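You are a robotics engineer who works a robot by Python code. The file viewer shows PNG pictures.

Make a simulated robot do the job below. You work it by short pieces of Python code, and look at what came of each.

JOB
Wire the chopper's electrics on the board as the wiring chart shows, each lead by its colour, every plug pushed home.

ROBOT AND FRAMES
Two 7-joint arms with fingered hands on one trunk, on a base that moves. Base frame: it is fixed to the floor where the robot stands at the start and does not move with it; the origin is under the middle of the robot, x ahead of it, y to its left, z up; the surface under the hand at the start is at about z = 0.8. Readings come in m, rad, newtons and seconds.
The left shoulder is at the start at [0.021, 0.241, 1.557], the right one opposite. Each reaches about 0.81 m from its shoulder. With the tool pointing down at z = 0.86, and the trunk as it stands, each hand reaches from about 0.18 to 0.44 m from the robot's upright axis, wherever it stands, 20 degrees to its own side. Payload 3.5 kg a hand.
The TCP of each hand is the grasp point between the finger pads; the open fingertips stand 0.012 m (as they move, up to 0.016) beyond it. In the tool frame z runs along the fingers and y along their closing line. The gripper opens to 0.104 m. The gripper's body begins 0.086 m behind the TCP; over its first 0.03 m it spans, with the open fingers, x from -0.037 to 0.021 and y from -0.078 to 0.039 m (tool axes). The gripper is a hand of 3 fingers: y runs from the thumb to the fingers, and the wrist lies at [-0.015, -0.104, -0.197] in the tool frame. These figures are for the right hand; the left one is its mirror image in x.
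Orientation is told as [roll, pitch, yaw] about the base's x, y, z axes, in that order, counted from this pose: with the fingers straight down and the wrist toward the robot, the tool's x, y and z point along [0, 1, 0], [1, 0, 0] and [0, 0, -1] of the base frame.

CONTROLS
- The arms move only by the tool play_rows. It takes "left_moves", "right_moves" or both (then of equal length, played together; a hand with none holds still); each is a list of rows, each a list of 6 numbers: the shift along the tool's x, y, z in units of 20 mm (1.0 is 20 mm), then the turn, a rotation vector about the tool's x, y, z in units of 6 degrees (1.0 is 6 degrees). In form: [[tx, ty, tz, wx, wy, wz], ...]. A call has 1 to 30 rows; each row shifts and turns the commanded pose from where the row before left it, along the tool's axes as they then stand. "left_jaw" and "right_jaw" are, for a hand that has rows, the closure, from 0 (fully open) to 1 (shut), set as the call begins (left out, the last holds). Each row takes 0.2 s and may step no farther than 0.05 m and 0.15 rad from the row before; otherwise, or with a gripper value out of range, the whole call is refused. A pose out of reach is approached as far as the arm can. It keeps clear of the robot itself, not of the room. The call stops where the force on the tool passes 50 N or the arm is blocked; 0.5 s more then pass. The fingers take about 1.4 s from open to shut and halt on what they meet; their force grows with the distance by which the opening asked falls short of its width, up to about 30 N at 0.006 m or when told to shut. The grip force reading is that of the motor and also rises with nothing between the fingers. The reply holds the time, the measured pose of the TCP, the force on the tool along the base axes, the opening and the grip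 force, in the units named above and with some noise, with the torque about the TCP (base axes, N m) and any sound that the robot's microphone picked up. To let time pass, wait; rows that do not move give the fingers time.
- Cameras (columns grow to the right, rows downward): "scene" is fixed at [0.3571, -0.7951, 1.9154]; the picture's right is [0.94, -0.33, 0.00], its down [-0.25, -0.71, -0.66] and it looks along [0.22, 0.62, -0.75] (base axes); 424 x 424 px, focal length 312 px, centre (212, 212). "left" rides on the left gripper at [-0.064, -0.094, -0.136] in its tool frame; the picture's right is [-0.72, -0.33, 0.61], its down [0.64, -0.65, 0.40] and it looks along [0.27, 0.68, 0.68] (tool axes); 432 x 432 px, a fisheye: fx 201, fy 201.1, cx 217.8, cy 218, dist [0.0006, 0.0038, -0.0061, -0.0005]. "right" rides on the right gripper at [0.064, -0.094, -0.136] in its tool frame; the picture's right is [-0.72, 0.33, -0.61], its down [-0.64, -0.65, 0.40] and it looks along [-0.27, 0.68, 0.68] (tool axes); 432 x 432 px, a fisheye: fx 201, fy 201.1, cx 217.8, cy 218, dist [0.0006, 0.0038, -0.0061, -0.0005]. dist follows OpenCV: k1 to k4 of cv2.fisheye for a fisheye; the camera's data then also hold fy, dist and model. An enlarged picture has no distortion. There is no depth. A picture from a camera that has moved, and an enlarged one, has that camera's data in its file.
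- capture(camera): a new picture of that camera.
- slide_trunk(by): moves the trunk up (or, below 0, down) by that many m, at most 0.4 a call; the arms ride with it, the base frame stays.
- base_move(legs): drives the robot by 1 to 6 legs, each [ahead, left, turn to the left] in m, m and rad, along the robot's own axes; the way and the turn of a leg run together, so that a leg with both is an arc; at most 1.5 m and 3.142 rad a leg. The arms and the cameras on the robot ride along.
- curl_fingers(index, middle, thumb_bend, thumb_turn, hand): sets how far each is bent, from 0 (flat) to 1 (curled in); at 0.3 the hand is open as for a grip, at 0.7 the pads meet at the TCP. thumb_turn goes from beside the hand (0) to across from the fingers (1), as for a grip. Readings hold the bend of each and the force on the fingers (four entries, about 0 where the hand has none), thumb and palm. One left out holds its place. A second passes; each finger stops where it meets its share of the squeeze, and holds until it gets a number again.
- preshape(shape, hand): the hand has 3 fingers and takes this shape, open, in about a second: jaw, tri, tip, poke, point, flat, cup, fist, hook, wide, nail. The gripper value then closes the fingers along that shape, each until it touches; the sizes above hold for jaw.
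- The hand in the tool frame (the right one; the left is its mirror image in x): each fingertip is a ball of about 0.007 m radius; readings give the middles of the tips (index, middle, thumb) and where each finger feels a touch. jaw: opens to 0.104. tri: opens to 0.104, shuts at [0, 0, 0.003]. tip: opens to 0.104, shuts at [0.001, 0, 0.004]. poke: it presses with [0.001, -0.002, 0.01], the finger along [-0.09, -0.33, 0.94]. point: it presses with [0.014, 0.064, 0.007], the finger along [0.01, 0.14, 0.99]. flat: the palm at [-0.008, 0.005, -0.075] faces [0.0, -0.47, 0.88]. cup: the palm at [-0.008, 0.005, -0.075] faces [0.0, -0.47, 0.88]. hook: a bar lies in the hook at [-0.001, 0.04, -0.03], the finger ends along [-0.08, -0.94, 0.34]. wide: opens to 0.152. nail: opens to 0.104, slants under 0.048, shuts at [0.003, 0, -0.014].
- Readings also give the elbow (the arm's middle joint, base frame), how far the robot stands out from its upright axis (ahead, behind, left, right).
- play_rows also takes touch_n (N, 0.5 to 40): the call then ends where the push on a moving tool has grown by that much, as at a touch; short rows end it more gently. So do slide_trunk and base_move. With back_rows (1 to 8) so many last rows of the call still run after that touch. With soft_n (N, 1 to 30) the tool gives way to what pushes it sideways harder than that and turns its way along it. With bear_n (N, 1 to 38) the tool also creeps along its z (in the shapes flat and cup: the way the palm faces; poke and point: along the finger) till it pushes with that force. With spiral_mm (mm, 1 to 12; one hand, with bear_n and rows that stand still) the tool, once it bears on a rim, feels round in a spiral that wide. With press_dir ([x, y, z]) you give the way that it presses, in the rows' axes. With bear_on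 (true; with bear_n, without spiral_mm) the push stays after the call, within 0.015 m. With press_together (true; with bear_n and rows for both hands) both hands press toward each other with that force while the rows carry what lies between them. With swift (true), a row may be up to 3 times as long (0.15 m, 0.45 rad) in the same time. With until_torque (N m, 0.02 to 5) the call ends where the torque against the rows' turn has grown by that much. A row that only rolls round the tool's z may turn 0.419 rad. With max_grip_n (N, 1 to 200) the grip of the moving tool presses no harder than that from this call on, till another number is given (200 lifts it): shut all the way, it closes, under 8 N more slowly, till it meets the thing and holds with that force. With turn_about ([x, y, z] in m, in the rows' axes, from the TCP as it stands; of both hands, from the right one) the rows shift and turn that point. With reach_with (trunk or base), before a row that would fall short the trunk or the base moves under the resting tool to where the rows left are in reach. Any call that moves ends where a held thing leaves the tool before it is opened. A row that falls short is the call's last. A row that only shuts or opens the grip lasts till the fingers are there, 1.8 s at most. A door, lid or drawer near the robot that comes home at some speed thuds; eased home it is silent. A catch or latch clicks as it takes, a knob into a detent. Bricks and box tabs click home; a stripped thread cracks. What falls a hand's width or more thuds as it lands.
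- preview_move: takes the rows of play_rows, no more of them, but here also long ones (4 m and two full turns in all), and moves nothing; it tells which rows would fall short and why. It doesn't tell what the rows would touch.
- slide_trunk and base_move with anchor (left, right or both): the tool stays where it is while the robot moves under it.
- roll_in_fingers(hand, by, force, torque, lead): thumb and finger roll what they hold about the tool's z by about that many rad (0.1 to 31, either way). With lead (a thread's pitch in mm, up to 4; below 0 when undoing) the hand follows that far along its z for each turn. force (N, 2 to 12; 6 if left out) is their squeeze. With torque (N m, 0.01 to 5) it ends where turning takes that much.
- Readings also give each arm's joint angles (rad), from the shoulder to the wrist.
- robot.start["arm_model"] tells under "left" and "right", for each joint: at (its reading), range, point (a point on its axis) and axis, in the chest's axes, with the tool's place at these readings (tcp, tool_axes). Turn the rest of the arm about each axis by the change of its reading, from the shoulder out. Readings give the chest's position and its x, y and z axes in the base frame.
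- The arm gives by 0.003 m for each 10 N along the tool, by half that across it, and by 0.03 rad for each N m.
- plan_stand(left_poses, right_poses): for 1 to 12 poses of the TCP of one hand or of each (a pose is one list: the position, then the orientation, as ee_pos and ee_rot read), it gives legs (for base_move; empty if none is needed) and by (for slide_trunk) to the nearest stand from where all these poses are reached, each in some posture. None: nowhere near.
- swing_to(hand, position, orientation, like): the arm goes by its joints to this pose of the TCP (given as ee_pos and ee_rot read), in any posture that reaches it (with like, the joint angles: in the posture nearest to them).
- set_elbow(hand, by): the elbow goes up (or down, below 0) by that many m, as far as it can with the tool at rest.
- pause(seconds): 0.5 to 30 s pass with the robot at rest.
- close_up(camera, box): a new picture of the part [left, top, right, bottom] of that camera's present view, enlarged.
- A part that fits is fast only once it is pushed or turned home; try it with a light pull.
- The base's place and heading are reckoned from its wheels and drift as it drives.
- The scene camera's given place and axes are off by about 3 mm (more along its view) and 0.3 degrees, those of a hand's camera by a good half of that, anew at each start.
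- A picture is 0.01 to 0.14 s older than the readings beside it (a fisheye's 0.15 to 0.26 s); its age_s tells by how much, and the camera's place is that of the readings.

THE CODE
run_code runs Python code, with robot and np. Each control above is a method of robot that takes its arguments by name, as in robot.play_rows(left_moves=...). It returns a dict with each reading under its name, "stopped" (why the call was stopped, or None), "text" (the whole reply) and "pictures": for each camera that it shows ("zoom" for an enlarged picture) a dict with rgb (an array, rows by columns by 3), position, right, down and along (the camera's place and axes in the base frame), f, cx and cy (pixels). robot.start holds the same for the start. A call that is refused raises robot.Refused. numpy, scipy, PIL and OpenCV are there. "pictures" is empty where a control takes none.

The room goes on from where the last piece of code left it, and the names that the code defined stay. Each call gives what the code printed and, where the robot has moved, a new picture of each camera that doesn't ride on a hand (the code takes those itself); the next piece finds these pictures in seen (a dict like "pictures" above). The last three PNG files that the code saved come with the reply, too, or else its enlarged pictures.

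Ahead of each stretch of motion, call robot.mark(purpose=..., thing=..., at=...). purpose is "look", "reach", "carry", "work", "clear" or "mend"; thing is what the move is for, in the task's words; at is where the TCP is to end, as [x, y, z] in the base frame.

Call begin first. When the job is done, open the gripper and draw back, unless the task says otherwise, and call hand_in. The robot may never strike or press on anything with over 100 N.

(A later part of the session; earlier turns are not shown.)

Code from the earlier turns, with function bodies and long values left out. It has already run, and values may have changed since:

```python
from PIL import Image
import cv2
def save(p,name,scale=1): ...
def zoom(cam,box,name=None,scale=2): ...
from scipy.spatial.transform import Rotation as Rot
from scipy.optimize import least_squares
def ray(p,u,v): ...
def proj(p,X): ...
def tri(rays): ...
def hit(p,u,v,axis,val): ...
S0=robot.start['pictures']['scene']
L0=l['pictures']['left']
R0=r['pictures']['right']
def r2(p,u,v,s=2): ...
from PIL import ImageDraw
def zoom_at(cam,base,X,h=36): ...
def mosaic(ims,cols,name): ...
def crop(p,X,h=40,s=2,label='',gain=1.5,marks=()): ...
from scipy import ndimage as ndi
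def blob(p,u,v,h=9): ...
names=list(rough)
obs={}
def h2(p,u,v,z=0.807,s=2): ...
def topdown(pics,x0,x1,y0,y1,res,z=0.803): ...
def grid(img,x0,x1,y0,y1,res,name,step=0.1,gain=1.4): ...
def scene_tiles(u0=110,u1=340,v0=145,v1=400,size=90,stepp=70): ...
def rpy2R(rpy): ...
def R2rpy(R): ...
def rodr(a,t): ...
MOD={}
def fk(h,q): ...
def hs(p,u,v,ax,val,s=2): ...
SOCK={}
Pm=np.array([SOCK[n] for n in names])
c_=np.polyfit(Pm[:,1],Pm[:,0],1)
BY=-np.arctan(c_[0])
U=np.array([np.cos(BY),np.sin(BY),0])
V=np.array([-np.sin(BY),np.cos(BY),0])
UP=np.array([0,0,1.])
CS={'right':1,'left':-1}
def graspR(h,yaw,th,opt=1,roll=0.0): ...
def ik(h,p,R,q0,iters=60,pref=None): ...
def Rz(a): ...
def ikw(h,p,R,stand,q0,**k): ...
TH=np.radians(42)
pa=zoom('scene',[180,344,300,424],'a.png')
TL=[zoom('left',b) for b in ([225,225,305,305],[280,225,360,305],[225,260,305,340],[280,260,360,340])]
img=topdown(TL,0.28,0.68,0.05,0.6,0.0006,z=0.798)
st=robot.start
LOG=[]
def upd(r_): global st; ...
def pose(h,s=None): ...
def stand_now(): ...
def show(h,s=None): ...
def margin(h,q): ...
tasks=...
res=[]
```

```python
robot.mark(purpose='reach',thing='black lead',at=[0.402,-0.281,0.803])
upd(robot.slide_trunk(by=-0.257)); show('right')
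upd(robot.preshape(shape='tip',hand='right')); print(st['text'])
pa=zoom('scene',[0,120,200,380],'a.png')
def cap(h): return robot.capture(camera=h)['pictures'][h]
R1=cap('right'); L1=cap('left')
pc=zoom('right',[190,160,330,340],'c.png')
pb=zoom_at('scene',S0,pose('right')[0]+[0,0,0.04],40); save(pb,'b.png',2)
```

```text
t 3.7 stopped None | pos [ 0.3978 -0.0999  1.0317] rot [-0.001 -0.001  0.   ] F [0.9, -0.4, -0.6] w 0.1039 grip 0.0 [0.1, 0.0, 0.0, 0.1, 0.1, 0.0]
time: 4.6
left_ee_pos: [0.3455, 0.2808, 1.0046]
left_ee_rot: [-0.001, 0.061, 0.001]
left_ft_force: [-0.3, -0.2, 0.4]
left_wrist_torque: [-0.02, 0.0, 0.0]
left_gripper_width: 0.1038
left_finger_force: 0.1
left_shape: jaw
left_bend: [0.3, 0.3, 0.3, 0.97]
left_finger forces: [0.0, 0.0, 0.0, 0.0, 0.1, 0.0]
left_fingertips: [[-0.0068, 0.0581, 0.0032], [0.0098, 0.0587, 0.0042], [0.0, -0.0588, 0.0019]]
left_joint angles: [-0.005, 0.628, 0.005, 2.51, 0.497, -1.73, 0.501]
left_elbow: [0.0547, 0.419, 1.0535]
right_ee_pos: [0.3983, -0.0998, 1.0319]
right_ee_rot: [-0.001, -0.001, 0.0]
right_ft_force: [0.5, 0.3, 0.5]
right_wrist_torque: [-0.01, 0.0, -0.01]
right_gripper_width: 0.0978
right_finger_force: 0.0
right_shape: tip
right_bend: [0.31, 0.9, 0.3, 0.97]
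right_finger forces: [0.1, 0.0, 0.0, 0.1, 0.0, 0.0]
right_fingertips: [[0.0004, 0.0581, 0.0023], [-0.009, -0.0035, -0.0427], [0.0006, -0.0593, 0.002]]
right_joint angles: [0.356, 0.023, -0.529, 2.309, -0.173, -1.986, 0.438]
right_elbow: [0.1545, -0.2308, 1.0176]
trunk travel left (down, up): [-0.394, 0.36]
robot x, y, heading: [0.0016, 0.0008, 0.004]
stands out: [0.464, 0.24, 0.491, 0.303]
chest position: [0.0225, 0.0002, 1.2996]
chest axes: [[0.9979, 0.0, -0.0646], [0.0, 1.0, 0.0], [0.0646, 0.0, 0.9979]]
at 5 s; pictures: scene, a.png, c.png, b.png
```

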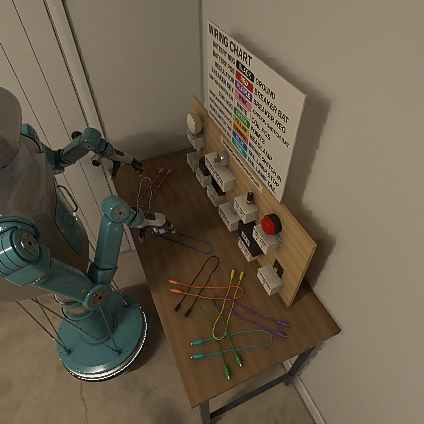

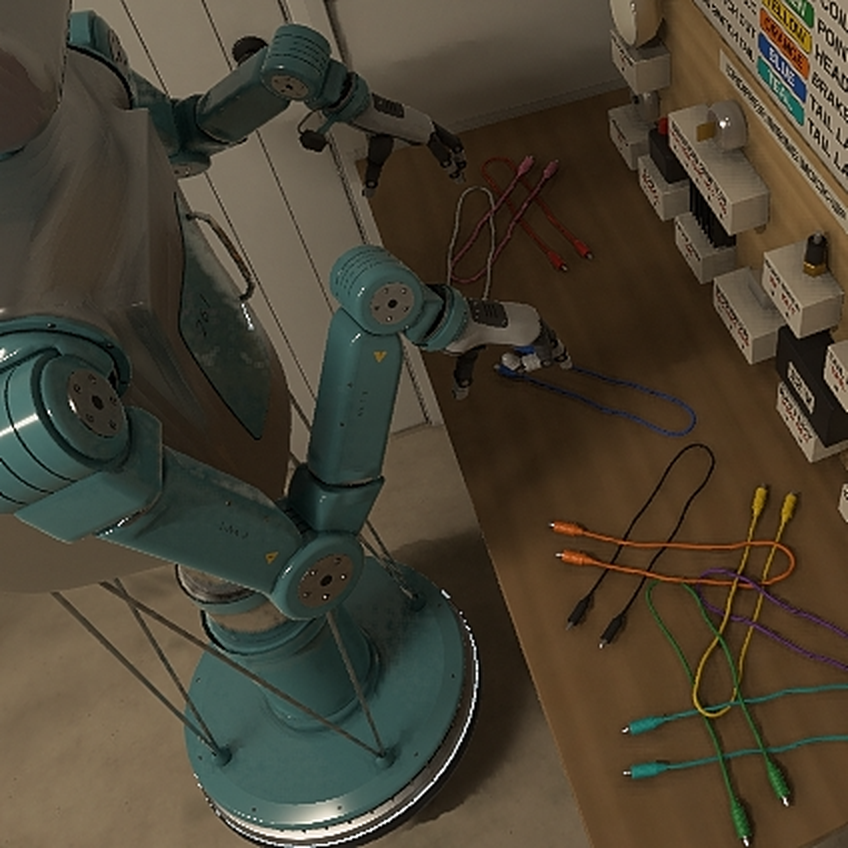

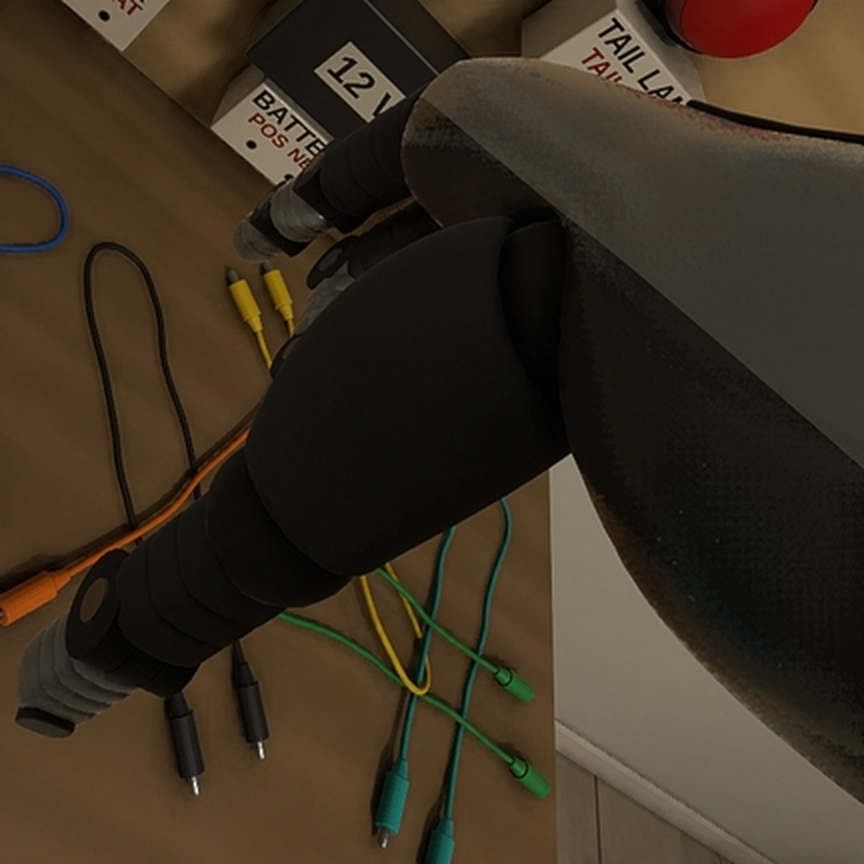

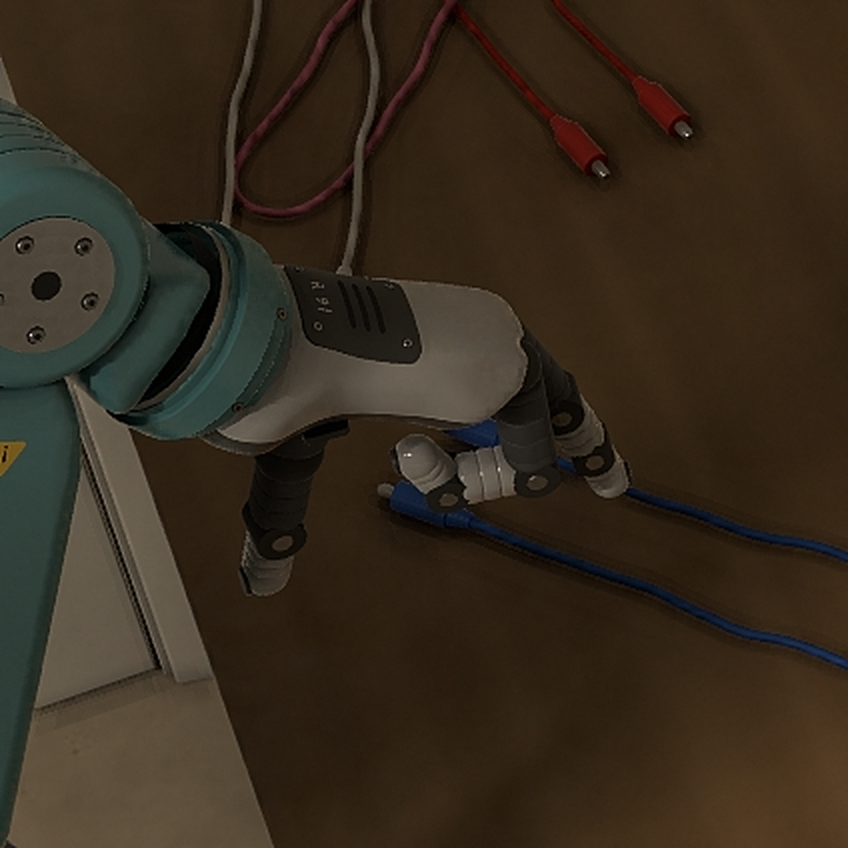

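```python
for nm,(u,v) in dict(plate_tip=(260,440),outline=(288,430),handle=(245,280),rod=(418,600),rodtop=(290,460)).items(): print(nm,hs(pa,u,v,1,0.0),hs(pa,u,v,1,-0.06))
print('chest side bottom',hs(pa,60,592,1,-0.15),hs(pa,180,560,1,-0.15))
print('knob',tri([r2(pa,248,48),r2(L0,436,821)]))
p,R=pose('right')
for nm,(u,v) in dict(pip=(535,483),dip=(450,498),tip=(412,462)).items():
    print(nm,R.T@(hs(pb,u,v,1,p[1]-0.022)-p),R.T@(hs(pb,u,v,1,p[1]-0.012)-p))
print('idx tip',R.T@(hs(pb,611,480,1,p[1])-p),'thumb',R.T@(hs(pb,266,578,1,p[1])-p))
```

```text
plate_tip [0.098  0.     0.9025] [ 0.1176 -0.06    0.979 ]
outline [0.1314 0.     0.907 ] [ 0.1484 -0.06    0.9831]
handle [0.1629 0.     1.1594] [ 0.1775 -0.06    1.2164]
rod [0.1835 0.     0.4069] [ 0.1966 -0.06    0.5207]
rodtop [0.1168 0.     0.8488] [ 0.135  -0.06    0.9293]
chest side bottom [-0.0979 -0.15    0.938 ] [ 0.0163 -0.15    0.9327]
knob (array([0.1765, 0.5395, 1.0754]), [0.004585151070882005, 0.004585151070881976])
pip [-0.022   0.0293 -0.0229] [-0.012   0.0304 -0.0101]
dip [-0.022   0.0015 -0.027 ] [-0.012   0.0022 -0.0143]
tip [-0.0221 -0.0077 -0.05  ] [-0.012  -0.0073 -0.0376]
idx tip [0.     0.0571 0.0147] thumb [ 0.     -0.0618  0.0166]
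at 5 s; pictures: none, as the robot has not moved
```

```python
for i in range(3):
    c=robot.capture(camera='right'); p=c['pictures']['right']; print(p['position'],p['along'],p['right'],[k for k in c.keys()][:8], c.get('right_ee_pos'))
def find_hole(p,X,rad=0.006,hr=0.003):
    """dark ellipse near predicted X; returns u,v,score"""
    uv=proj(p,X); H,W=p['rgb'].shape[:2]
    if not(15<uv[0]<W-15 and 15<uv[1]<H-15): return None
    # rectify onto the face plane
    res=0.00025; n=int((rad+0.008)/res); g=np.arange(-n,n+1)*res
    A,B=np.meshgrid(g,g); P=X+(-A[...,None])*V+(-B[...,None])*UP
    m=proj(p,P.reshape(-1,3)).reshape(*A.shape,2).astype(np.float32)
    im=cv2.remap(p['rgb'],m[...,0],m[...,1],cv2.INTER_CUBIC,borderMode=cv2.BORDER_REPLICATE).astype(np.float32).mean(2)
    k=int(0.0055/res); yy,xx=np.mgrid[-k:k+1,-k:k+1]; rr=np.hypot(xx,yy)*res
    T=np.clip((rr-hr)/0.001+0.5,0,1).astype(np.float32)
    cc=cv2.matchTemplate(im,T,cv2.TM_CCOEFF_NORMED); c0=n-k
    yy,xx=np.mgrid[:cc.shape[0],:cc.shape[1]]; cc2=np.where(np.hypot(xx-c0,yy-c0)*res<=rad,cc,-1)
    j,i=np.unravel_index(cc2.argmax(),cc.shape)
    dx=0.5*(cc[j,i-1]-cc[j,i+1])/(cc[j,i-1]-2*cc[j,i]+cc[j,i+1]); dy=0.5*(cc[j-1,i]-cc[j+1,i])/(cc[j-1,i]-2*cc[j,i]+cc[j+1,i])
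    Xh=X-(i+np.clip(dx,-1,1)-c0)*res*V-(j+np.clip(dy,-1,1)-c0)*res*UP
    u,v=proj(p,Xh); return u,v,float(cc[j,i]),Xh
def meta(p): return {k:v for k,v in p.items() if k!='rgb'}
HOBS=[]  # (cam, stand id, shot id, name, picture meta, u, v)
for nm in names:
    for c,p,u,v in obs[nm]:
        o,d=ray(p,u,v); X=o+d*((SOCK[nm]-o)@U)/(d@U)
        f=find_hole(p,X,rad=0.004)
        if f and f[2]>0.75: HOBS.append((c,0,0,nm,meta(p),f[0],f[1]))
        else: print('miss',nm,c,f and f[2])
SHOT=1
for cam,base in (('left',L1),('right',R1)):
    ims=[]
    for nm in names:
        uv=proj(base,SOCK[nm])
        if np.hypot(*(uv-218))>205: continue
        p=zoom_at(cam,base,SOCK[nm]); f=find_hole(p,SOCK[nm],rad=0.008)
        if f is None: continue
        ok=f[2]>0.8
        if ok: HOBS.append((cam,0,1,nm,meta(p),f[0],f[1]))
        ims.append(crop(p,SOCK[nm],h=45,s=2,label='%s %.2f'%(nm,f[2]),marks=[f[:2]] if ok else []))
    mosaic(ims,6,cam+'.png')
```

```text
[ 0.3019 -0.0349  1.1673] [ 0.6845 -0.2675 -0.6781] [ 0.3273 -0.7184  0.6138] ['stopped', 'text', 'taken', 'pictures'] None
[ 0.3019 -0.0349  1.1673] [ 0.6845 -0.2675 -0.6781] [ 0.3273 -0.7184  0.6138] ['stopped', 'text', 'taken', 'pictures'] None
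[ 0.3019 -0.0349  1.1673] [ 0.6845 -0.2675 -0.6781] [ 0.3273 -0.7184  0.6138] ['stopped', 'text', 'taken', 'pictures'] None
miss points right 0.4478054940700531
miss cneg scene 0.30864253640174866
miss reg scene 0.35999244451522827
at 9 s; pictures: left.png, right.png
```

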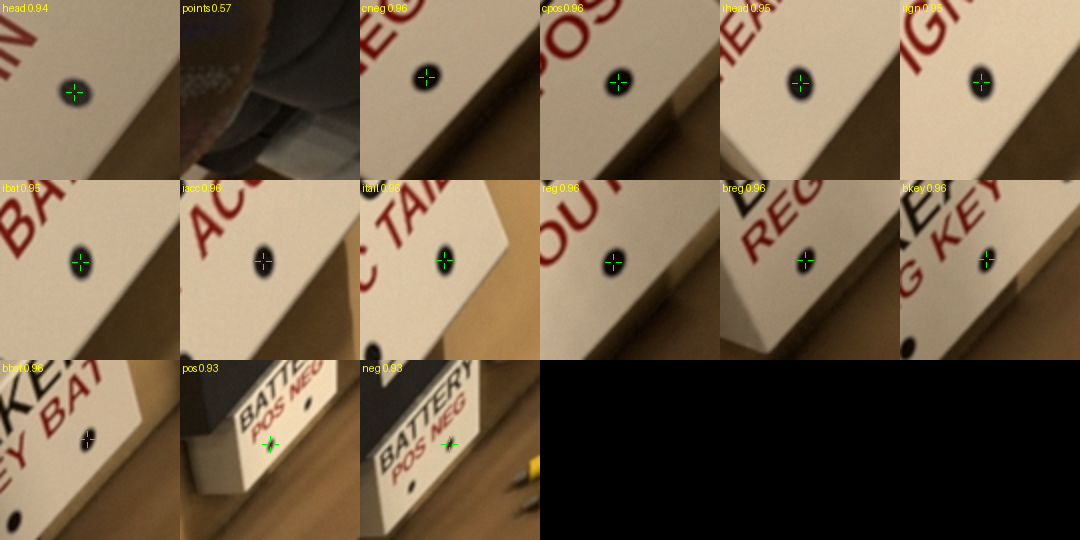

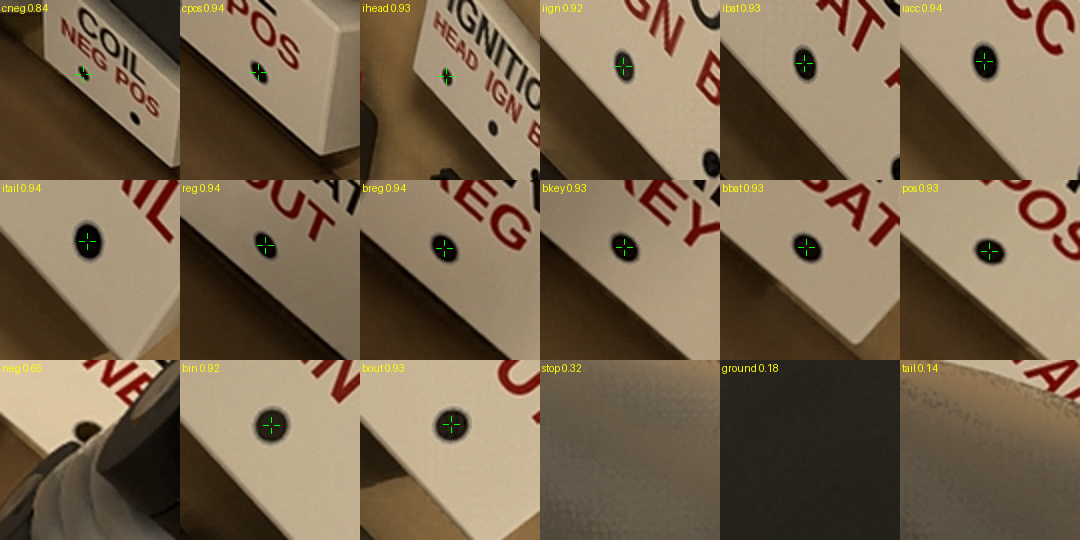

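```python
UPPER=['head','ihead','iign','ibat','iacc','itail','bin','bout','tail','stop']
def camM(p): return np.stack([p['right'],p['down'],p['along']],1).astype(float)
def orth(M):
    u_,s_,v_=np.linalg.svd(M); return u_@v_
CAL={c:np.zeros(6) for c in('scene','left','right')}
DRIFT={0:np.zeros(3)}; SID=0
PIV=np.array([0.5,0,0])
def d_apply(d,X): return (X-PIV)@Rz(d[2]).T+PIV+np.array([d[0],d[1],0])   # reported -> world
def d_inv(d,X): return (X-PIV-np.array([d[0],d[1],0]))@Rz(d[2])+PIV
def fix(p,cam,cal=None,d=None,sh=None):
    """picture with calibrated pose, in the world frame (d = drift of the stand)"""
    c=(CAL[cam] if cal is None else cal)
    if sh is not None: c=c+sh
    M=orth(camM(p)); pos=np.array(p['position'],float)+M@c[:3]; M=M@Rot.from_rotvec(c[3:]).as_matrix()
    if cam!='scene':
        d=DRIFT[SID] if d is None else d
        pos=d_apply(d,pos); M=Rz(d[2])@M
    q=dict(p); q.update(position=pos,right=M[:,0],down=M[:,1],along=M[:,2]); return q
BP=dict(u=0.6987,yaw=BY,z=np.array([0.8585,1.035]),v=np.array([SOCK[n]@V for n in names]))
XOBS=[]  # extra: (cam, sid, meta, u, v, X reported frame, sid of X, sigma)
def holes(bp):
    Uu=np.array([np.cos(bp['yaw']),np.sin(bp['yaw']),0]);Vv=np.array([-Uu[1],Uu[0],0])
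    return {n:bp['u']*Uu+bp['v'][i]*Vv+UP*bp['z'][int(n in UPPER)] for i,n in enumerate(names)}
from scipy.sparse import lil_matrix
def BA(verbose=True):
    global SOCK,U,V,BY
    sids=sorted(k for k in DRIFT if k); shots=sorted({(o[0],o[2]) for o in HOBS if o[0]!='scene'})
    cams=['scene','left','right']
    x0=np.r_[np.concatenate([CAL[c] for c in cams]),BP['u'],BP['yaw'],BP['z'],BP['v'],np.concatenate([DRIFT[k] for k in sids]+[[]]),np.zeros(6*len(shots))]
    nb=18+4+20; ns=nb+3*len(sids)
    groups={}
    for o in HOBS: groups.setdefault((o[0],o[1],o[2]),[]).append(o)
    G=[]
    for (c,s,sh),os_ in groups.items():
        m=os_[0][4]; M=orth(camM(m))
        dirs=np.array([[(o[5]-o[4]['cx'])/o[4]['f'],(o[6]-o[4]['cy'])/o[4]['f'],1] for o in os_]); dirs/=np.linalg.norm(dirs,axis=1)[:,None]
        G.append((c,s,sh,m,[o[3] for o in os_],dirs,np.array([0.35/o[4]['f'] for o in os_])))
    def unpack(x):
        cal={c:x[6*i:6*i+6] for i,c in enumerate(cams)}
        bp=dict(u=x[18],yaw=x[19],z=x[20:22],v=x[22:42]); dr={0:np.zeros(3)}
        for i,k in enumerate(sids): dr[k]=x[nb+3*i:nb+3*i+3]
        return cal,bp,dr,{k:x[ns+6*i:ns+6*i+6] for i,k in enumerate(shots)}
    def f(x,raw=False):
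        cal,bp,dr,sh=unpack(x); H=holes(bp); out=[]; rr=[]
        for c,s,k,m,nms,dirs,sg in G:
            q=fix(m,c,cal[c],dr[s],sh.get((c,k))); D=(np.array([H[n] for n in nms])-q['position'])@camM(q)
            dist=np.linalg.norm(D,axis=1); e=D/dist[:,None]-dirs
            out.append((e/np.hypot(sg,0.0001/dist)[:,None]).ravel()); rr.append((c,s,k,len(nms),float(np.sqrt((np.linalg.norm(e,axis=1)**2*dist**2).mean())*1e3)))
        for c,s,m,u,v,X,sx,sg in XOBS:
            q=fix(m,c,cal[c],dr[s]); o,d=ray(q,u,v); e=np.cross(d_apply(dr[sx],X)-o,d); out.append(e/sg); rr.append(('x',c,np.round(np.linalg.norm(e)*1e3,2)))
        if raw: return rr
        out.append(cal['scene']/[.003,.003,.005,.005,.005,.005])
        for c in cams[1:]: out.append(cal[c]/[.002,.002,.003,.003,.003,.003])
        for k in sh: out.append(sh[k]/[.0003,.0003,.0003,.0008,.0008,.0008])
        for k in sids: out.append(dr[k]/[.05,.05,.1])
        iv={n:bp['v'][i] for i,n in enumerate(names)}
        out.append(np.array([iv[a]-iv[b]-0.036 for a,b in (('cneg','cpos'),('ihead','iign'),('iign','ibat'),('ibat','iacc'),('iacc','itail'),('breg','bkey'),('bkey','bbat'),('pos','neg'),('bin','bout'),('tail','stop'))])/0.0005)
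        return np.concatenate(out)
    s=least_squares(f,x0,loss='soft_l1',f_scale=2.0,x_scale=0.001,max_nfev=25)
    cal,bp,dr,sh=unpack(s.x); CAL.update(cal); BP.update(bp); DRIFT.update(dr)
    SOCK=holes(BP); BY=BP['yaw']; U=np.array([np.cos(BY),np.sin(BY),0]); V=np.array([-U[1],U[0],0])
    if verbose:
        for c in cams: print(c,np.round(cal[c]*1e3,2))
        print('u',BP['u'],'yaw',np.degrees(BY),'z',BP['z']); print(f(s.x,True))
BA(); print(dict(zip(names,BP['v'].round(4))))
for h,pp,s_ in (('right',R0,robot.start),('right',R1,st),('left',L0,robot.start),('left',L1,st)):
    p,R=pose(h,s_); print(h,R.T@(pp['position']-p),(R.T@camM(pp)).T.ravel())
```

```text
scene [ 0.35 -3.7  -2.4   3.11 -1.02  5.88]
left [-0.12  0.19  0.22 -2.69  1.2   0.59]
right [-0.04  1.23  2.11 -2.17 -0.71 -1.03]
u 0.6971954337935127 yaw 4.445890896540575 z [0.8622 1.0366]
[('scene', 0, 0, 18, 0.07016748016742698), ('right', 0, 0, 18, 0.11561700828634813), ('left', 0, 0, 18, 0.16296520709597198), ('left', 0, 1, 14, 0.1474927840635141), ('right', 0, 1, 14, 0.19731684224062385)]
{'head': np.float64(0.3302), 'points': np.float64(0.3701), 'cneg': np.float64(0.2635), 'cpos': np.float64(0.2276), 'ihead': np.float64(0.1426), 'iign': np.float64(0.1067), 'ibat': np.float64(0.0708), 'iacc': np.float64(0.035), 'itail': np.float64(-0.0009), 'reg': np.float64(0.1059), 'breg': np.float64(-0.0028), 'bkey': np.float64(-0.0387), 'bbat': np.float64(-0.0746), 'pos': np.float64(-0.2001), 'neg': np.float64(-0.2359), 'bin': np.float64(-0.1405), 'bout': np.float64(-0.1764), 'stop': np.float64(-0.3258), 'ground': np.float64(-0.3774), 'tail': np.float64(-0.2899)}
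right [ 0.0658 -0.0948 -0.1356] [-0.7205  0.326  -0.612  -0.6395 -0.6535  0.4048 -0.2679  0.683   0.6794]
right [ 0.0648 -0.0963 -0.1357] [-0.7189  0.3279 -0.6129 -0.6418 -0.6518  0.4042 -0.2669  0.6839  0.6791]
left [-0.0637 -0.0925 -0.135 ] [-0.7189 -0.3283  0.6127  0.6419 -0.652   0.4038  0.2669  0.6836  0.6794]
left [-0.0629 -0.0934 -0.137 ] [-0.7194 -0.3272  0.6127  0.6415 -0.651   0.4056  0.2662  0.6849  0.6783]
at 9 s; pictures: none, as the robot has not moved
```

```python
DIM=dict(rb=0.006,lb=0.026,rp=0.0024,lp=0.010,rc0=0.0045,rc1=0.0027,lc=0.010)
def outline(F,a,campos,D=None):
    """3D silhouette samples, their outward 3D normals and part tags"""
    D=D or DIM; w=F-0.01*a-campos; w/=np.linalg.norm(w)
    n=np.cross(a,w); n/=np.linalg.norm(n); m=np.cross(n,a)  # m: part of view dir across the axis
    P=[];N=[];T=[]
    for sg in (1,-1):
        for s in np.linspace(-D['lb']+0.001,-0.001,12): P.append(F+s*a+sg*D['rb']*n);N.append(sg*n);T.append(0)
        ca=a@w; sa=np.sqrt(1-ca*ca)
        s0=max(0.001,(D['rb']*abs(ca)/sa+0.0005) if ca>0 else 0)
        if s0<D['lp']-D['rp']:
            for s in np.linspace(s0,D['lp']-D['rp'],4): P.append(F+s*a+sg*D['rp']*n);N.append(sg*n);T.append(1)
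        s0=max(0.0015,(0.7*D['rb']*abs(ca)/sa+0.0005) if ca<0 else 0)
        if s0<D['lc']-0.002:
          for s in np.linspace(s0,D['lc']-0.001,4): P.append(F-(D['lb']+s)*a+sg*(D['rc0']+(D['rc1']-D['rc0'])*s/D['lc'])*n);N.append(sg*n);T.append(2)
    t=np.cross(w,n); t*=np.sign(t@a)
    for ang in np.radians([-50,-25,0,25,50]):
        e=np.cos(ang)*t+np.sin(ang)*n; P.append(F+(D['lp']-D['rp'])*a+D['rp']*e);N.append(e);T.append(3)
    k=np.sign(m@t) if abs(m@t)>1e-6 else 1
    for s,kk,angs,tg in ((0,k,[-65,-55,-45,-35,35,45,55,65] if a@w<0 else [-65,-50,-35,-20,-7,7,20,35,50,65],4),(-D['lb'],-k,[-65,-58,58,65] if a@w>0 else [-65,-50,-35,-20,20,35,50,65],5)):
        for ang in np.radians(angs):
            e=np.cos(ang)*m*kk+np.sin(ang)*n; P.append(F+s*a+D['rb']*e)
            tg_=np.cross(a,e); nn=np.cross(tg_,w); nn/=np.linalg.norm(nn); nn*=np.sign(nn@t)*(1 if s==0 else -1); N.append(nn);T.append(tg)
    return np.array(P),np.array(N),np.array(T)
def feat(p):
    if '_f' not in p:
        x=np.sqrt(p['rgb'].astype(np.float32)+4); L=x.mean(2,keepdims=True)
        p['_f']=cv2.GaussianBlur(np.concatenate([0.7*L,2.0*(x-L)],2),(0,0),0.7)
    return p['_f']
def edges(p,P,N,rng,occ=None):
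    uv=proj(p,P); n2=proj(p,P+1e-4*N)-uv; sc=np.linalg.norm(n2,axis=1)/1e-4; n2/=np.linalg.norm(n2,axis=1)[:,None]
    R_=max(2.0,rng*np.median(sc)); ts=np.arange(-R_-1,R_+1.01,0.25)
    S=(uv[:,None]+ts[None,:,None]*n2[:,None]).astype(np.float32)
    pr=cv2.remap(feat(p),S[...,0],S[...,1],cv2.INTER_LINEAR,borderMode=cv2.BORDER_REPLICATE)
    g=np.linalg.norm(pr[:,6:]-pr[:,:-6],axis=2); tt=ts[3:-3]
    g=ndi.gaussian_filter1d(g,1.5,axis=1)
    j=(g*np.exp(-0.5*(tt/R_)**2)).argmax(1); gm=g[np.arange(len(j)),j]
    ok=(j>0)&(j<len(tt)-1)&(uv.min(1)>2)&(uv.max(1)<p['rgb'].shape[0]-3)
    w=np.clip(gm/0.5,0,1)**2*ok
    if occ is not None: w=w*(~occ(p,P))
    return uv+tt[j][:,None]*n2,n2,w,sc
def dirv(yaw,pit): return np.array([np.cos(yaw)*np.cos(pit),np.sin(yaw)*np.cos(pit),np.sin(pit)])
def fitplug(pics,F,a,z=None,rngs=(0.003,0.002,0.0012,0.0008,0.0006),prior=None,dims=(),occ=None):
    x=np.r_[F,np.arctan2(a[1],a[0]),np.arcsin(a[2]),[DIM[k] for k in dims]]
    def un(x):
        D=dict(DIM); D.update(zip(dims,x[5:])); return x[:3],dirv(x[3],x[4]),D
    for rg in rngs:
        F,a,D=un(x); E=[]
        for p in pics:
            P,N,T=outline(F,a,p['position'],D); E.append(edges(p,P,N,rg,occ)+(len(P),))
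        x1=x.copy()
        def f(x):
            F,a,D=un(x); o=[]
            for p,(uv,n2,w,sc,n_) in zip(pics,E):
                P=outline(F,a,p['position'],D)[0]
                if len(P)!=n_: P=outline(*un(x1)[:2],p['position'],D)[0]; P=P if len(P)==n_ else outline(*un(x1)[:2],p['position'],un(x1)[2])[0]
                sg=np.hypot(0.4,0.00012*np.median(sc))
                o.append(((proj(p,P)-uv)*n2).sum(1)*np.sqrt(w)/sg/max(1,rg/0.001))
            if z is not None: o.append([(x[2]-z)/0.0001,x[4]/0.005])
            if prior is not None: o.append(prior(F,a))
            o.append((x-x1)/np.r_[[0.01]*3,0.5,0.5,[0.01]*len(dims)])
            return np.concatenate(o)
        s=least_squares(f,x,loss='cauchy',f_scale=1.5,x_scale=np.r_[[0.001]*3,0.05,0.05,[0.001]*len(dims)],max_nfev=12); x=s.x
    F,a,D=un(x); r_=f(x); k=0; inl=[]
    for e in E: inl.append(round(float(((np.abs(r_[k:k+e[4]])<1.5)&(e[2]>0.3)).mean()),2)); k+=e[4]
    return F,a,inl,D
def overlay(p,F,a,h=None,size=400,gain=1.4,label='',extra=(),D=None,c=None):
    c=F-0.012*a if c is None else c; u,v=proj(p,c); h=h or 0.036
    hp=h*p['f']/((c-p['position'])@p['along']); s=size/(2*hp)
    M=np.array([[s,0,size/2-s*u],[0,s,size/2-s*v]])
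    im=cv2.warpAffine(np.clip(p['rgb']*gain,0,255).astype(np.uint8),M,(size,size),flags=cv2.INTER_CUBIC)
    im=Image.fromarray(im); d=ImageDraw.Draw(im)
    if F is not None:
        for q in proj(p,outline(F,a,p['position'],D)[0])@M[:,:2].T+M[:,2]: d.ellipse([q[0]-1,q[1]-1,q[0]+1,q[1]+1],fill=(0,255,255))
    for X in extra:
        q=M[:,:2]@proj(p,X)+M[:,2]; d.line([q[0]-5,q[1],q[0]+5,q[1]],fill=(255,0,255)); d.line([q[0],q[1]-5,q[0],q[1]+5],fill=(255,0,255))
    d.text((2,2),label,fill=(255,255,0)); im.M=M; return im
BASE={'scene':S0,'left':L1,'right':R1}
def zat(cam,X,half=0.045):
    b=fix(BASE[cam],cam); hp=max(36 if cam!='scene' else 35.4,half*b['f']/np.linalg.norm(X-b['position']))
    return fix(zoom_at(cam,b,X,hp),cam)
ims=[]
for nm,tip,cone in (('bk1',[0.3839,-0.2979],[0.418,-0.2669]),('bk2',[0.4134,-0.3307],[0.449,-0.3015]),('or1',[0.3972,-0.1594],[0.4343,-0.1858])):
    tip=np.r_[tip,0.8];cone=np.r_[cone,0.8]; a=(tip-cone)/np.linalg.norm(tip-cone); F=tip-0.01*a
    ps=[zat(c,F-0.013*a) for c in('scene','right')]
    F,a,inl,D=fitplug(ps,F,a,rngs=(0.005,0.004,0.003,0.002,0.001))
    F,a,inl,D=fitplug(ps,F,a,rngs=(0.001,0.001,0.0006),dims=('rb','lb','rp','lp','rc0','rc1'))
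    print(nm,F,a,inl,{k:round(v*1e3,2) for k,v in D.items()})
    ims+=[overlay(p,F,a,label=nm,D=D) for p in ps]
mosaic(ims[::2]+ims[1::2],3,'a.png')
```

```text
bk1 [ 0.3886 -0.291   0.8139] [-0.7432 -0.5654  0.3578] [0.41, 0.41] {'rb': np.float64(5.36), 'lb': np.float64(26.75), 'rp': np.float64(2.62), 'lp': np.float64(9.35), 'rc0': np.float64(4.51), 'rc1': np.float64(2.57), 'lc': 10.0}
bk2 [ 0.4176 -0.3263  0.8197] [-0.837  -0.5327  0.1252] [0.52, 0.31] {'rb': np.float64(6.61), 'lb': np.float64(25.65), 'rp': np.float64(2.66), 'lp': np.float64(8.26), 'rc0': np.float64(5.47), 'rc1': np.float64(2.18), 'lc': 10.0}
or1 [ 0.4018 -0.1626  0.8091] [-0.8138  0.5811 -0.0107] [0.9, 0.92] {'rb': np.float64(6.19), 'lb': np.float64(25.96), 'rp': np.float64(2.29), 'lp': np.float64(8.98), 'rc0': np.float64(4.68), 'rc1': np.float64(2.66), 'lc': 10.0}
at 14 s; pictures: a.png
```

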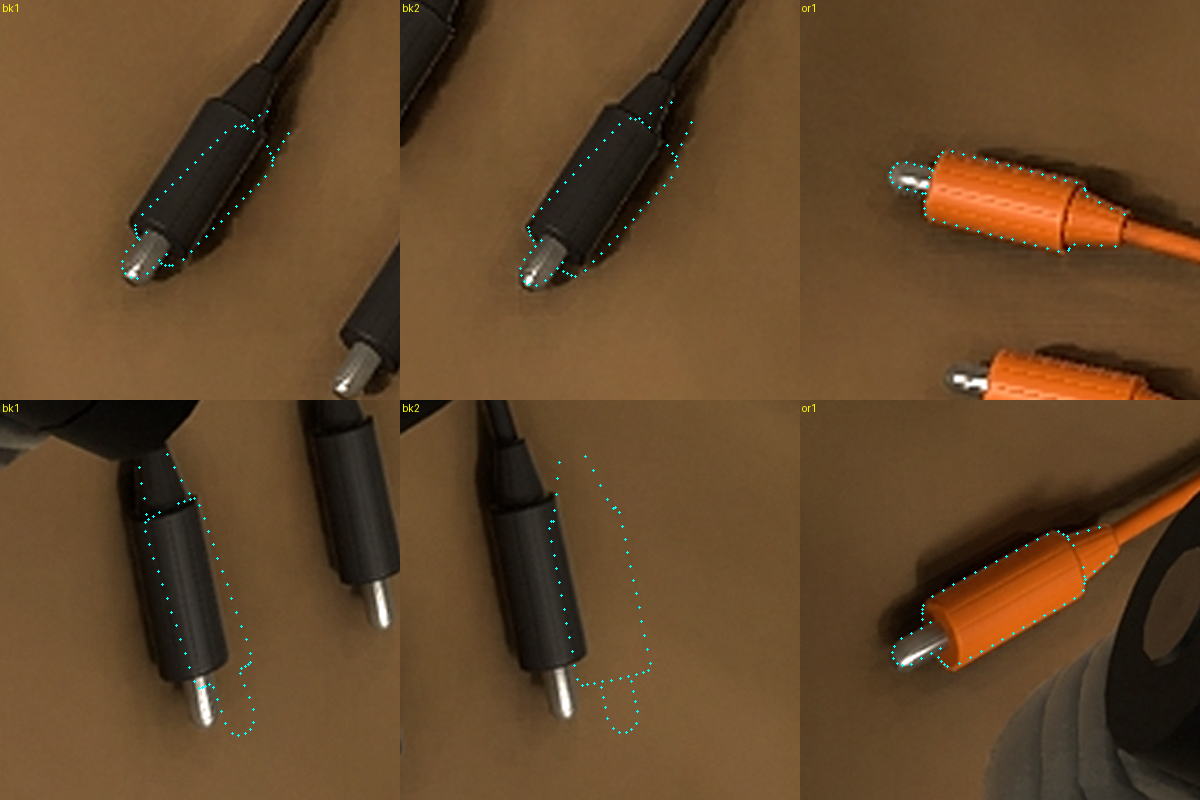

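```python
DIM.update(rb=0.006,lb=0.026,rp=0.0024,lp=0.009,rc0=0.0046,rc1=0.0026)
COL=dict(black=(34,31,27),red=(150,28,18),purple=(100,45,105),pink=(170,75,85),white=(150,135,105),green=(35,105,30),yellow=(170,125,10),orange=(190,80,20),blue=(28,60,115),teal=(22,125,100))
def pfg(p,col):
    key='_p'+col
    if key not in p:
        x=cv2.GaussianBlur(p['rgb'].astype(np.float32),(0,0),0.8)+1.5; c=x/x.sum(2,keepdims=True)
        c0=np.array(COL[col],float); c0/=c0.sum(); ct=np.array([0.50,0.335,0.165])
        d0=np.linalg.norm(c-c0,axis=2); dt=np.linalg.norm(c-ct,axis=2); D=np.linalg.norm(c0-ct)
        p[key]=(np.clip(0.5+(dt-d0)/D,0,1)*np.exp(-0.5*(np.maximum(d0-0.07,0)/0.05)**2)).astype(np.float32)
    return p[key]
def samp(img,uv):
    return ndi.map_coordinates(img,[uv[...,1],uv[...,0]],order=1,mode='nearest')
def coarse(pics,col,F,a,offs,rots,occ=None):
    best=(-9,None,None); C0=F-0.013*a
    for a2 in rots:
        F2=C0+0.013*a2; sc=np.zeros(len(offs))
        for p in pics:
            P,N,T=outline(F2,a2,p['position']); k=(T==0)|(T==2)|(T==4)|(T==5); P=P[k];N=N[k]
            A=P[None]+offs[:,None]; im=pfg(p,col)
            g=lambda d: samp(im,proj(p,(A+d*N).reshape(-1,3))).reshape(len(offs),-1)
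            s=0.5*(g(-0.001)+g(-0.0024))-g(0.0012)
            if occ is not None: s=s*(~occ(p,P))
            sc+=s.mean(1)
        j=sc.argmax()
        if sc[j]>best[0]: best=(sc[j],F2+offs[j],a2)
    return best[1],best[2],best[0]/len(pics)
ZP=0.807
def table_plug(pics,col,C,yaw,rad=0.012,dy=24,z='fix'):
    """C barrel centre (xy) guess"""
    a=dirv(yaw,0); F=np.r_[C[:2],ZP if len(C)<3 else C[2]]+0.013*a
    g=np.arange(-rad,rad+1e-9,0.001); offs=np.array([[x,y,0] for x in g for y in g])
    F,a,sc=coarse(pics,col,F,a,offs,[dirv(yaw+np.radians(d),0) for d in np.arange(-dy,dy+1,4)])
    F,a,inl,D=fitplug(pics,F,a,z=F[2] if z=='fix' else None,rngs=(0.0012,0.001,0.0007,0.0006))
    return F,a,(round(float(sc),2),inl)
PL={}
ims=[]
for nm,col,C,yaw,cams in (('bk1','black',[0.402,-0.281],-138,('scene','right')),('bk2','black',[0.431,-0.314],-140,('scene','right')),('or1','orange',[0.413,-0.171],145,('scene','right')),('gr1','green',[0.494,-0.55],-92,('scene','right')),('rd1','red',[0.567,0.273],-75,('scene','left')),('rd2','red',[0.523,0.262],-75,('scene','left')),('pk1','pink',[0.569,0.472],45,('scene','left')),('bl2','blue',[0.405,0.083],135,('scene','left'))):
    ps=[zat(c,np.r_[C,ZP]) for c in cams]
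    F,a,q=table_plug(ps,col,C,np.radians(yaw),z=None); PL[nm]=(F,a)
    print(nm,F,a,q); ims+=[overlay(p,F,a,label=nm,size=260) for p in ps]
mosaic(ims,6,'a.png')
```

```text
bk1 [ 0.3884 -0.2885  0.8088] [-0.7418 -0.6705  0.0095] (0.49, [0.75, 0.8])
bk2 [ 0.4182 -0.3214  0.8087] [-0.756  -0.6545  0.0075] (0.46, [0.89, 0.78])
or1 [ 0.4018 -0.1627  0.8088] [-0.8164  0.577  -0.0237] (0.6, [0.88, 0.9])
gr1 [ 0.4927 -0.5602  0.8081] [-0.0094 -0.9949 -0.0999] (0.58, [0.84, 0.96])
rd1 [0.5634 0.2638 0.8088] [ 0.2946 -0.9552  0.0293] (0.83, [0.92, 0.93])
rd2 [0.5204 0.2526 0.8086] [ 0.2835 -0.9588  0.0183] (0.8, [0.92, 0.98])
pk1 [0.5686 0.482  0.8075] [ 0.6642  0.7474 -0.0162] (0.33, [0.97, 0.0])
bl2 [0.3922 0.0963 0.809 ] [-0.7336  0.6795  0.0063] (0.71, [0.83, 0.61])
at 21 s; pictures: a.png
```

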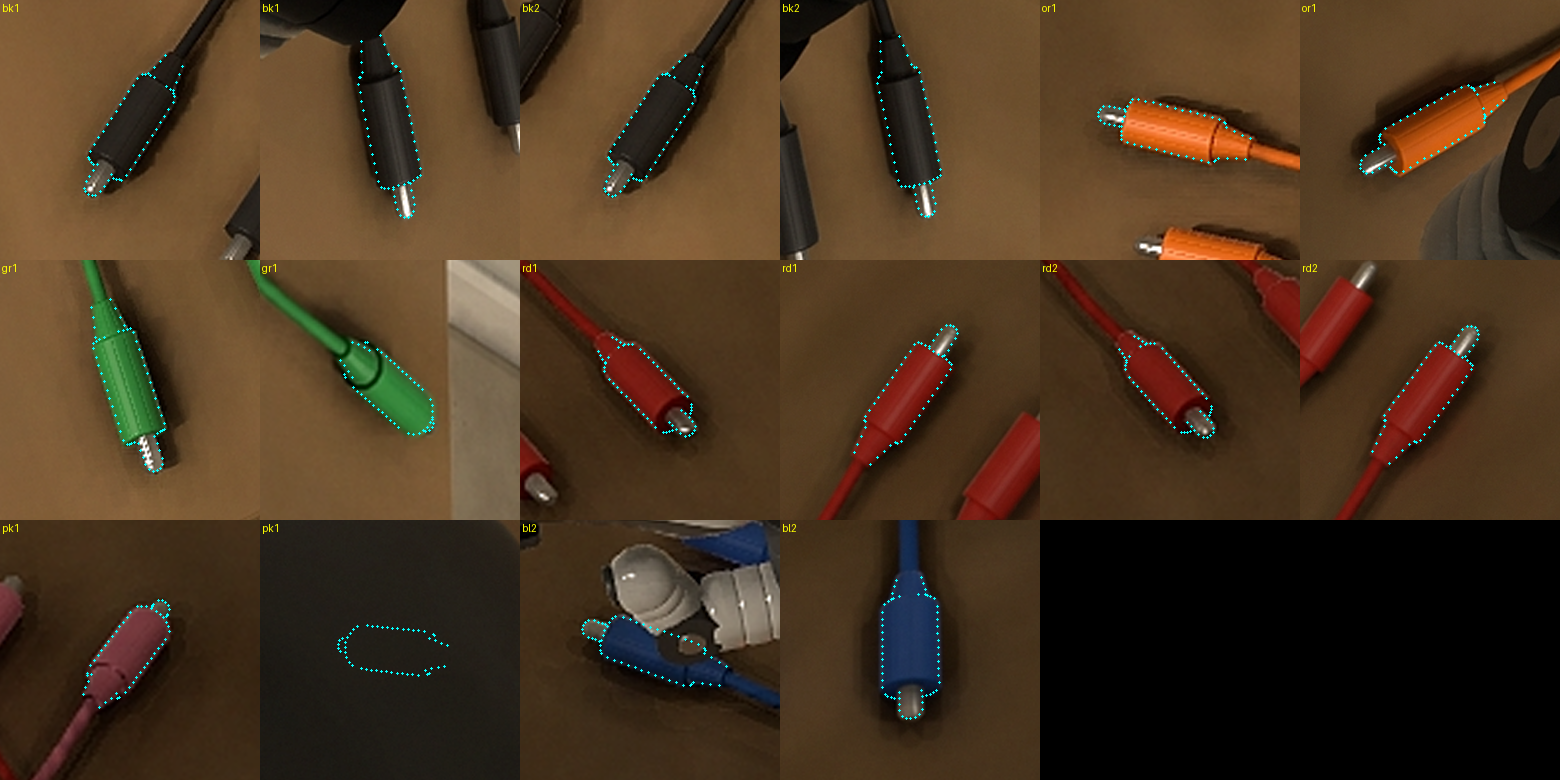

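```python
ZP=0.8087
MT={'right':orth(np.array([[-0.7194,0.3274,-0.6126],[-0.6412,-0.6521,0.4046],[-0.2670,0.6839,0.6790]]).T),
    'left':orth(np.array([[-0.7194,-0.3274,0.6126],[0.6412,-0.6521,0.4046],[0.2670,0.6839,0.6790]]).T)}
MO={'right':np.array([0.064,-0.094,-0.136]),'left':np.array([-0.064,-0.094,-0.136])}
MST={'right':[],'left':[]}; TP={}
def sense():
    """fresh hand pictures; tool poses (reported frame) from the camera places"""
    for h in ('left','right'):
        b=cap(h); BASE[h]=b; R=orth(camM(b))@MT[h].T; p=b['position']-R@MO[h]; TP[h]=(p,R)
        p2,R2=pose(h); MST[h].append(np.r_[R.T@(p2-p),Rot.from_matrix(R.T@R2).as_rotvec()])
def tw(h):
    p,R=TP[h]; d=DRIFT[SID]; return d_apply(d,p),Rz(d[2])@R
def chest_w():
    d=DRIFT[SID]; return d_apply(d,np.array(st['chest position'],float)),Rz(d[2])@orth(np.array(st['chest axes']).T)
def base_w():
    d=DRIFT[SID]; b=st['robot x, y, heading']; X=d_apply(d,np.array([b[0],b[1],0.])); return X[0],X[1],b[2]+d[2]
def relocate(rad=0.012,verbose=True):
    """after a drive: new stand id, drift from the holes seen by both hand cameras"""
    global SID,SHOT
    d0=DRIFT[SID].copy(); SID=max(DRIFT)+1; DRIFT[SID]=d0; SHOT+=1; sense(); found=[]
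    for cam in ('left','right'):
        b=fix(BASE[cam],cam); cand=[]
        for nm in names:
            X=SOCK[nm]; uv=proj(b,X); w=X-b['position']; 
            if np.hypot(*(uv-218))>185 or (w@U)/np.linalg.norm(w)<0.35: continue
            p0=zoom_at(cam,b,X); p=fix(p0,cam); f=find_hole(p,X,rad=rad)
            if f and f[2]>0.88: cand.append((cam,SID,SHOT,nm,meta(p0),f[0],f[1]))
        found+=cand
    def f(d,raw=False):
        o=[]
        for c,s,k,nm,m,u,v in found:
            oo,dd=ray(fix(m,c,d=d),u,v); o.append(np.cross(SOCK[nm]-oo,dd))
        o=np.array(o)
        return o if raw else np.r_[o.ravel()/0.0004,(d-d0)/[.01,.01,.02]]
    s=least_squares(f,d0,loss='soft_l1',x_scale=0.001); DRIFT[SID]=s.x; e=np.linalg.norm(f(s.x,True),axis=1)
    HOBS.extend([o for o,x in zip(found,e) if x<0.002])
    if verbose: print('stand',SID,'drift',np.round(s.x*1e3,1),'holes',[sum(o[0]==c for o in found) for c in('left','right')],'res mm',np.round(np.median(e)*1e3,2),np.round(e.max()*1e3,2),'base',np.round(base_w(),3))
def leg_to(bu,bv,hd=0.0):
    x,y,h0=base_w(); T=bu*U+bv*V; dh=BY+hd-h0
    dl=Rz(h0+dh/2).T@np.array([T[0]-x,T[1]-y,0])/np.sinc(dh/2/np.pi)
    return [float(dl[0]),float(dl[1]),float(dh)]
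def drive(bu,bv,hd=0.0,loc=True,h='right'):
    upd(robot.base_move(legs=[leg_to(bu,bv,hd)])); show(h)
    if loc: relocate()
def rows_of(path):
    rows=[]
    for (p0,R0_),(p1,R1_) in zip(path[:-1],path[1:]):
        rows.append([float(x) for x in np.r_[R0_.T@(p1-p0)/0.02,Rot.from_matrix(R0_.T@R1_).as_rotvec()/np.radians(6)]])
    return rows
def params(h,R,near=None):
    """yaw,tilt and the left-over rotation of a tool orientation"""
    y=R[:,1]*CS[h]; yaw=np.arctan2(y[0],-y[1])
    if near is not None: yaw=near+(yaw-near+np.pi)%(2*np.pi)-np.pi
    th=np.arctan2(R[:,2]@dirv(yaw,0),-R[2,2]); return yaw,th
def yaw_now(h):
    return params(h,tw(h)[1],near=CS[h]*np.radians(90))[0]
from scipy.interpolate import PchipInterpolator
def mkpath(h,wps,step=0.035,rstep=0.13,start=None,yaw0=None,minrows=1):
    """wps: (p,R,yaw_hint or None); smooth path, yaw wound as hinted"""
    p0,R0_=start or tw(h); y0=params(h,R0_,near=CS[h]*np.radians(90) if yaw0 is None else yaw0)[0]
    K=[]; prev=y0
    for w in [(p0,R0_,y0)]+list(wps):
        hint=w[2] if len(w)>2 and w[2] is not None else prev
        y,t=params(h,w[1],near=hint); prev=y
        K.append(np.r_[w[0],y,t,Rot.from_matrix(graspR(h,y,t).T@w[1]).as_rotvec()])
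    K=np.array(K); dK=np.diff(K,axis=0)
    s=np.r_[0,np.cumsum(np.maximum(np.hypot(np.linalg.norm(dK[:,:3],axis=1)/step,np.linalg.norm(dK[:,3:],axis=1)/rstep),1e-3))]
    f=PchipInterpolator(s,K); ss=np.linspace(0,s[-1],400); Q=f(ss); dQ=np.diff(Q,axis=0)
    L=np.r_[0,np.cumsum(np.maximum(np.maximum(np.linalg.norm(dQ[:,:3],axis=1)/step,np.linalg.norm(dQ[:,3:],axis=1)/rstep),1e-9))]
    n=max(minrows,int(np.ceil(L[-1]))); wts=np.ones(n)
    if n>=4: wts=np.r_[0.5,np.ones(n-1),0.5]
    tt=np.interp(np.r_[0,np.cumsum(wts)]/wts.sum()*L[-1],L,ss)
    return [(k[:3],graspR(h,k[3],k[4])@Rot.from_rotvec(k[5:]).as_matrix()) for k in f(tt)]
def track(h,path,q=None,chest=None):
    c,Rc=chest or chest_w(); q=np.array(st[h+'_joint angles']) if q is None else q; out=[]
    for p,R in path:
        q,e,P=ik(h,Rc.T@(p-c),Rc.T@R,q,iters=25); out.append((q,e,P@Rc.T+c))
    return out
def preview(h,path,full=False):
    rows=rows_of(path); 
    if len(rows)>30: rows=rows_of(path[:-1:2]+[path[-1]])
    r_=robot.preview_move(**{h+'_moves':rows}); print('preview',len(path)-1,'rows:',r_['text'][:700] if not full else r_)
robot.mark(purpose='reach',thing='black lead',at=[0.400,-0.278,0.81])
drive(0.115,-0.06); print(st['text'])
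TH=np.radians(36)
F,a=PL['bk1']; yaw=np.arctan2(a[1],a[0])%(2*np.pi); G=F-0.016*dirv(yaw,0)
path=mkpath('right',[(G+[0,0,0.05],graspR('right',yaw,TH),yaw)])
for q,e,P in track('right',path)[::3]: print(q.round(2),round(e,4),P[3].round(2))
preview('right',path,True)
```

```text
t 23.0 stopped None | pos [ 0.5232 -0.1211  1.0316] rot [ 0.001 -0.001  0.071] F [0.5, 0.3, 1.1] w 0.0978 grip 0.1 [0.0, 0.1, 0.0, 0.0, 0.0, 0.0]
stand 1 drift [-0.9 -1.1  5.2] holes [10, 11] res mm 0.85 2.06 base [ 0.122 -0.052  0.076]
time: 23.0
left_ee_pos: [0.4456, 0.2545, 1.0048]
left_ee_rot: [-0.002, 0.061, 0.071]
left_ft_force: [0.1, 0.0, 0.5]
left_wrist_torque: [0.01, 0.0, 0.01]
left_gripper_width: 0.1038
left_finger_force: 0.1
left_shape: jaw
left_bend: [0.3, 0.3, 0.3, 0.97]
left_finger forces: [0.1, 0.0, 0.1, 0.0, 0.0, 0.1]
left_fingertips: [[-0.0068, 0.0581, 0.0032], [0.0098, 0.0587, 0.0042], [0.0, -0.0588, 0.0019]]
left_joint angles: [-0.007, 0.628, 0.005, 2.51, 0.496, -1.73, 0.499]
left_elbow: [0.1432, 0.3696, 1.053]
right_ee_pos: [0.5232, -0.1211, 1.0316]
right_ee_rot: [0.001, -0.001, 0.071]
right_ft_force: [0.5, 0.3, 1.1]
right_wrist_torque: [0.0, 0.0, 0.02]
right_gripper_width: 0.0978
right_finger_force: 0.1
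right_shape: tip
right_bend: [0.31, 0.93, 0.3, 0.97]
right_finger forces: [0.0, 0.1, 0.0, 0.0, 0.0, 0.0]
right_fingertips: [[0.0004, 0.0581, 0.0023], [-0.0093, -0.0039, -0.0474], [-0.0006, -0.0602, 0.0017]]
right_joint angles: [0.356, 0.023, -0.529, 2.309, -0.173, -1.984, 0.438]
right_elbow: [0.2887, -0.2722, 1.0169]
trunk travel left (down, up): [-0.394, 0.36]
robot x, y, heading: [0.1225, -0.0491, 0.071]
stands out: [0.465, 0.24, 0.49, 0.304]
chest position: [0.1424, -0.0492, 1.2999]
chest axes: [[0.9954, 0.0708, -0.0653], [-0.0709, 0.9975, 0.0002], [0.0651, 0.0044, 0.9979]]
[ 0.35  0.02 -0.53  2.3  -0.18 -1.98  0.44] 0.0001 [ 0.29 -0.27  1.02]
[ 0.3   0.36 -0.46  2.37  0.35 -1.73  0.46] 0.0001 [ 0.28 -0.38  1.03]
[ 0.3   0.77 -0.5   2.28  0.89 -1.28  0.26] 0.0 [ 0.27 -0.48  1.08]
[ 0.38  0.91 -0.61  2.06  1.38 -1.14 -0.27] 0.0 [ 0.28 -0.51  1.12]
[ 0.53  0.89 -0.79  1.81  1.66 -1.32 -0.73] 0.0 [ 0.31 -0.5   1.12]
[ 0.73  0.81 -1.07  1.58  1.77 -1.52 -1.06] 0.0 [ 0.34 -0.48  1.13]
[ 0.92  0.7  -1.43  1.41  1.8  -1.63 -1.32] 0.0 [ 0.38 -0.45  1.14]
preview 19 rows: {'stopped': None, 'text': 'every row is in reach\nright fingertips at the last pose, as now bent (base frame): [[0.36, -0.234, 0.859], [0.428, -0.256, 0.893], [0.439, -0.322, 0.859]]', 'every row is in reach': '', 'right fingertips at the last pose, as now bent (base frame)': [[0.36, -0.234, 0.859], [0.428, -0.256, 0.893], [0.439, -0.322, 0.859]], 'pictures': {}}
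at 24 s; pictures: scene, 200_zoom.png, 201_zoom.png, 202_zoom.png
```

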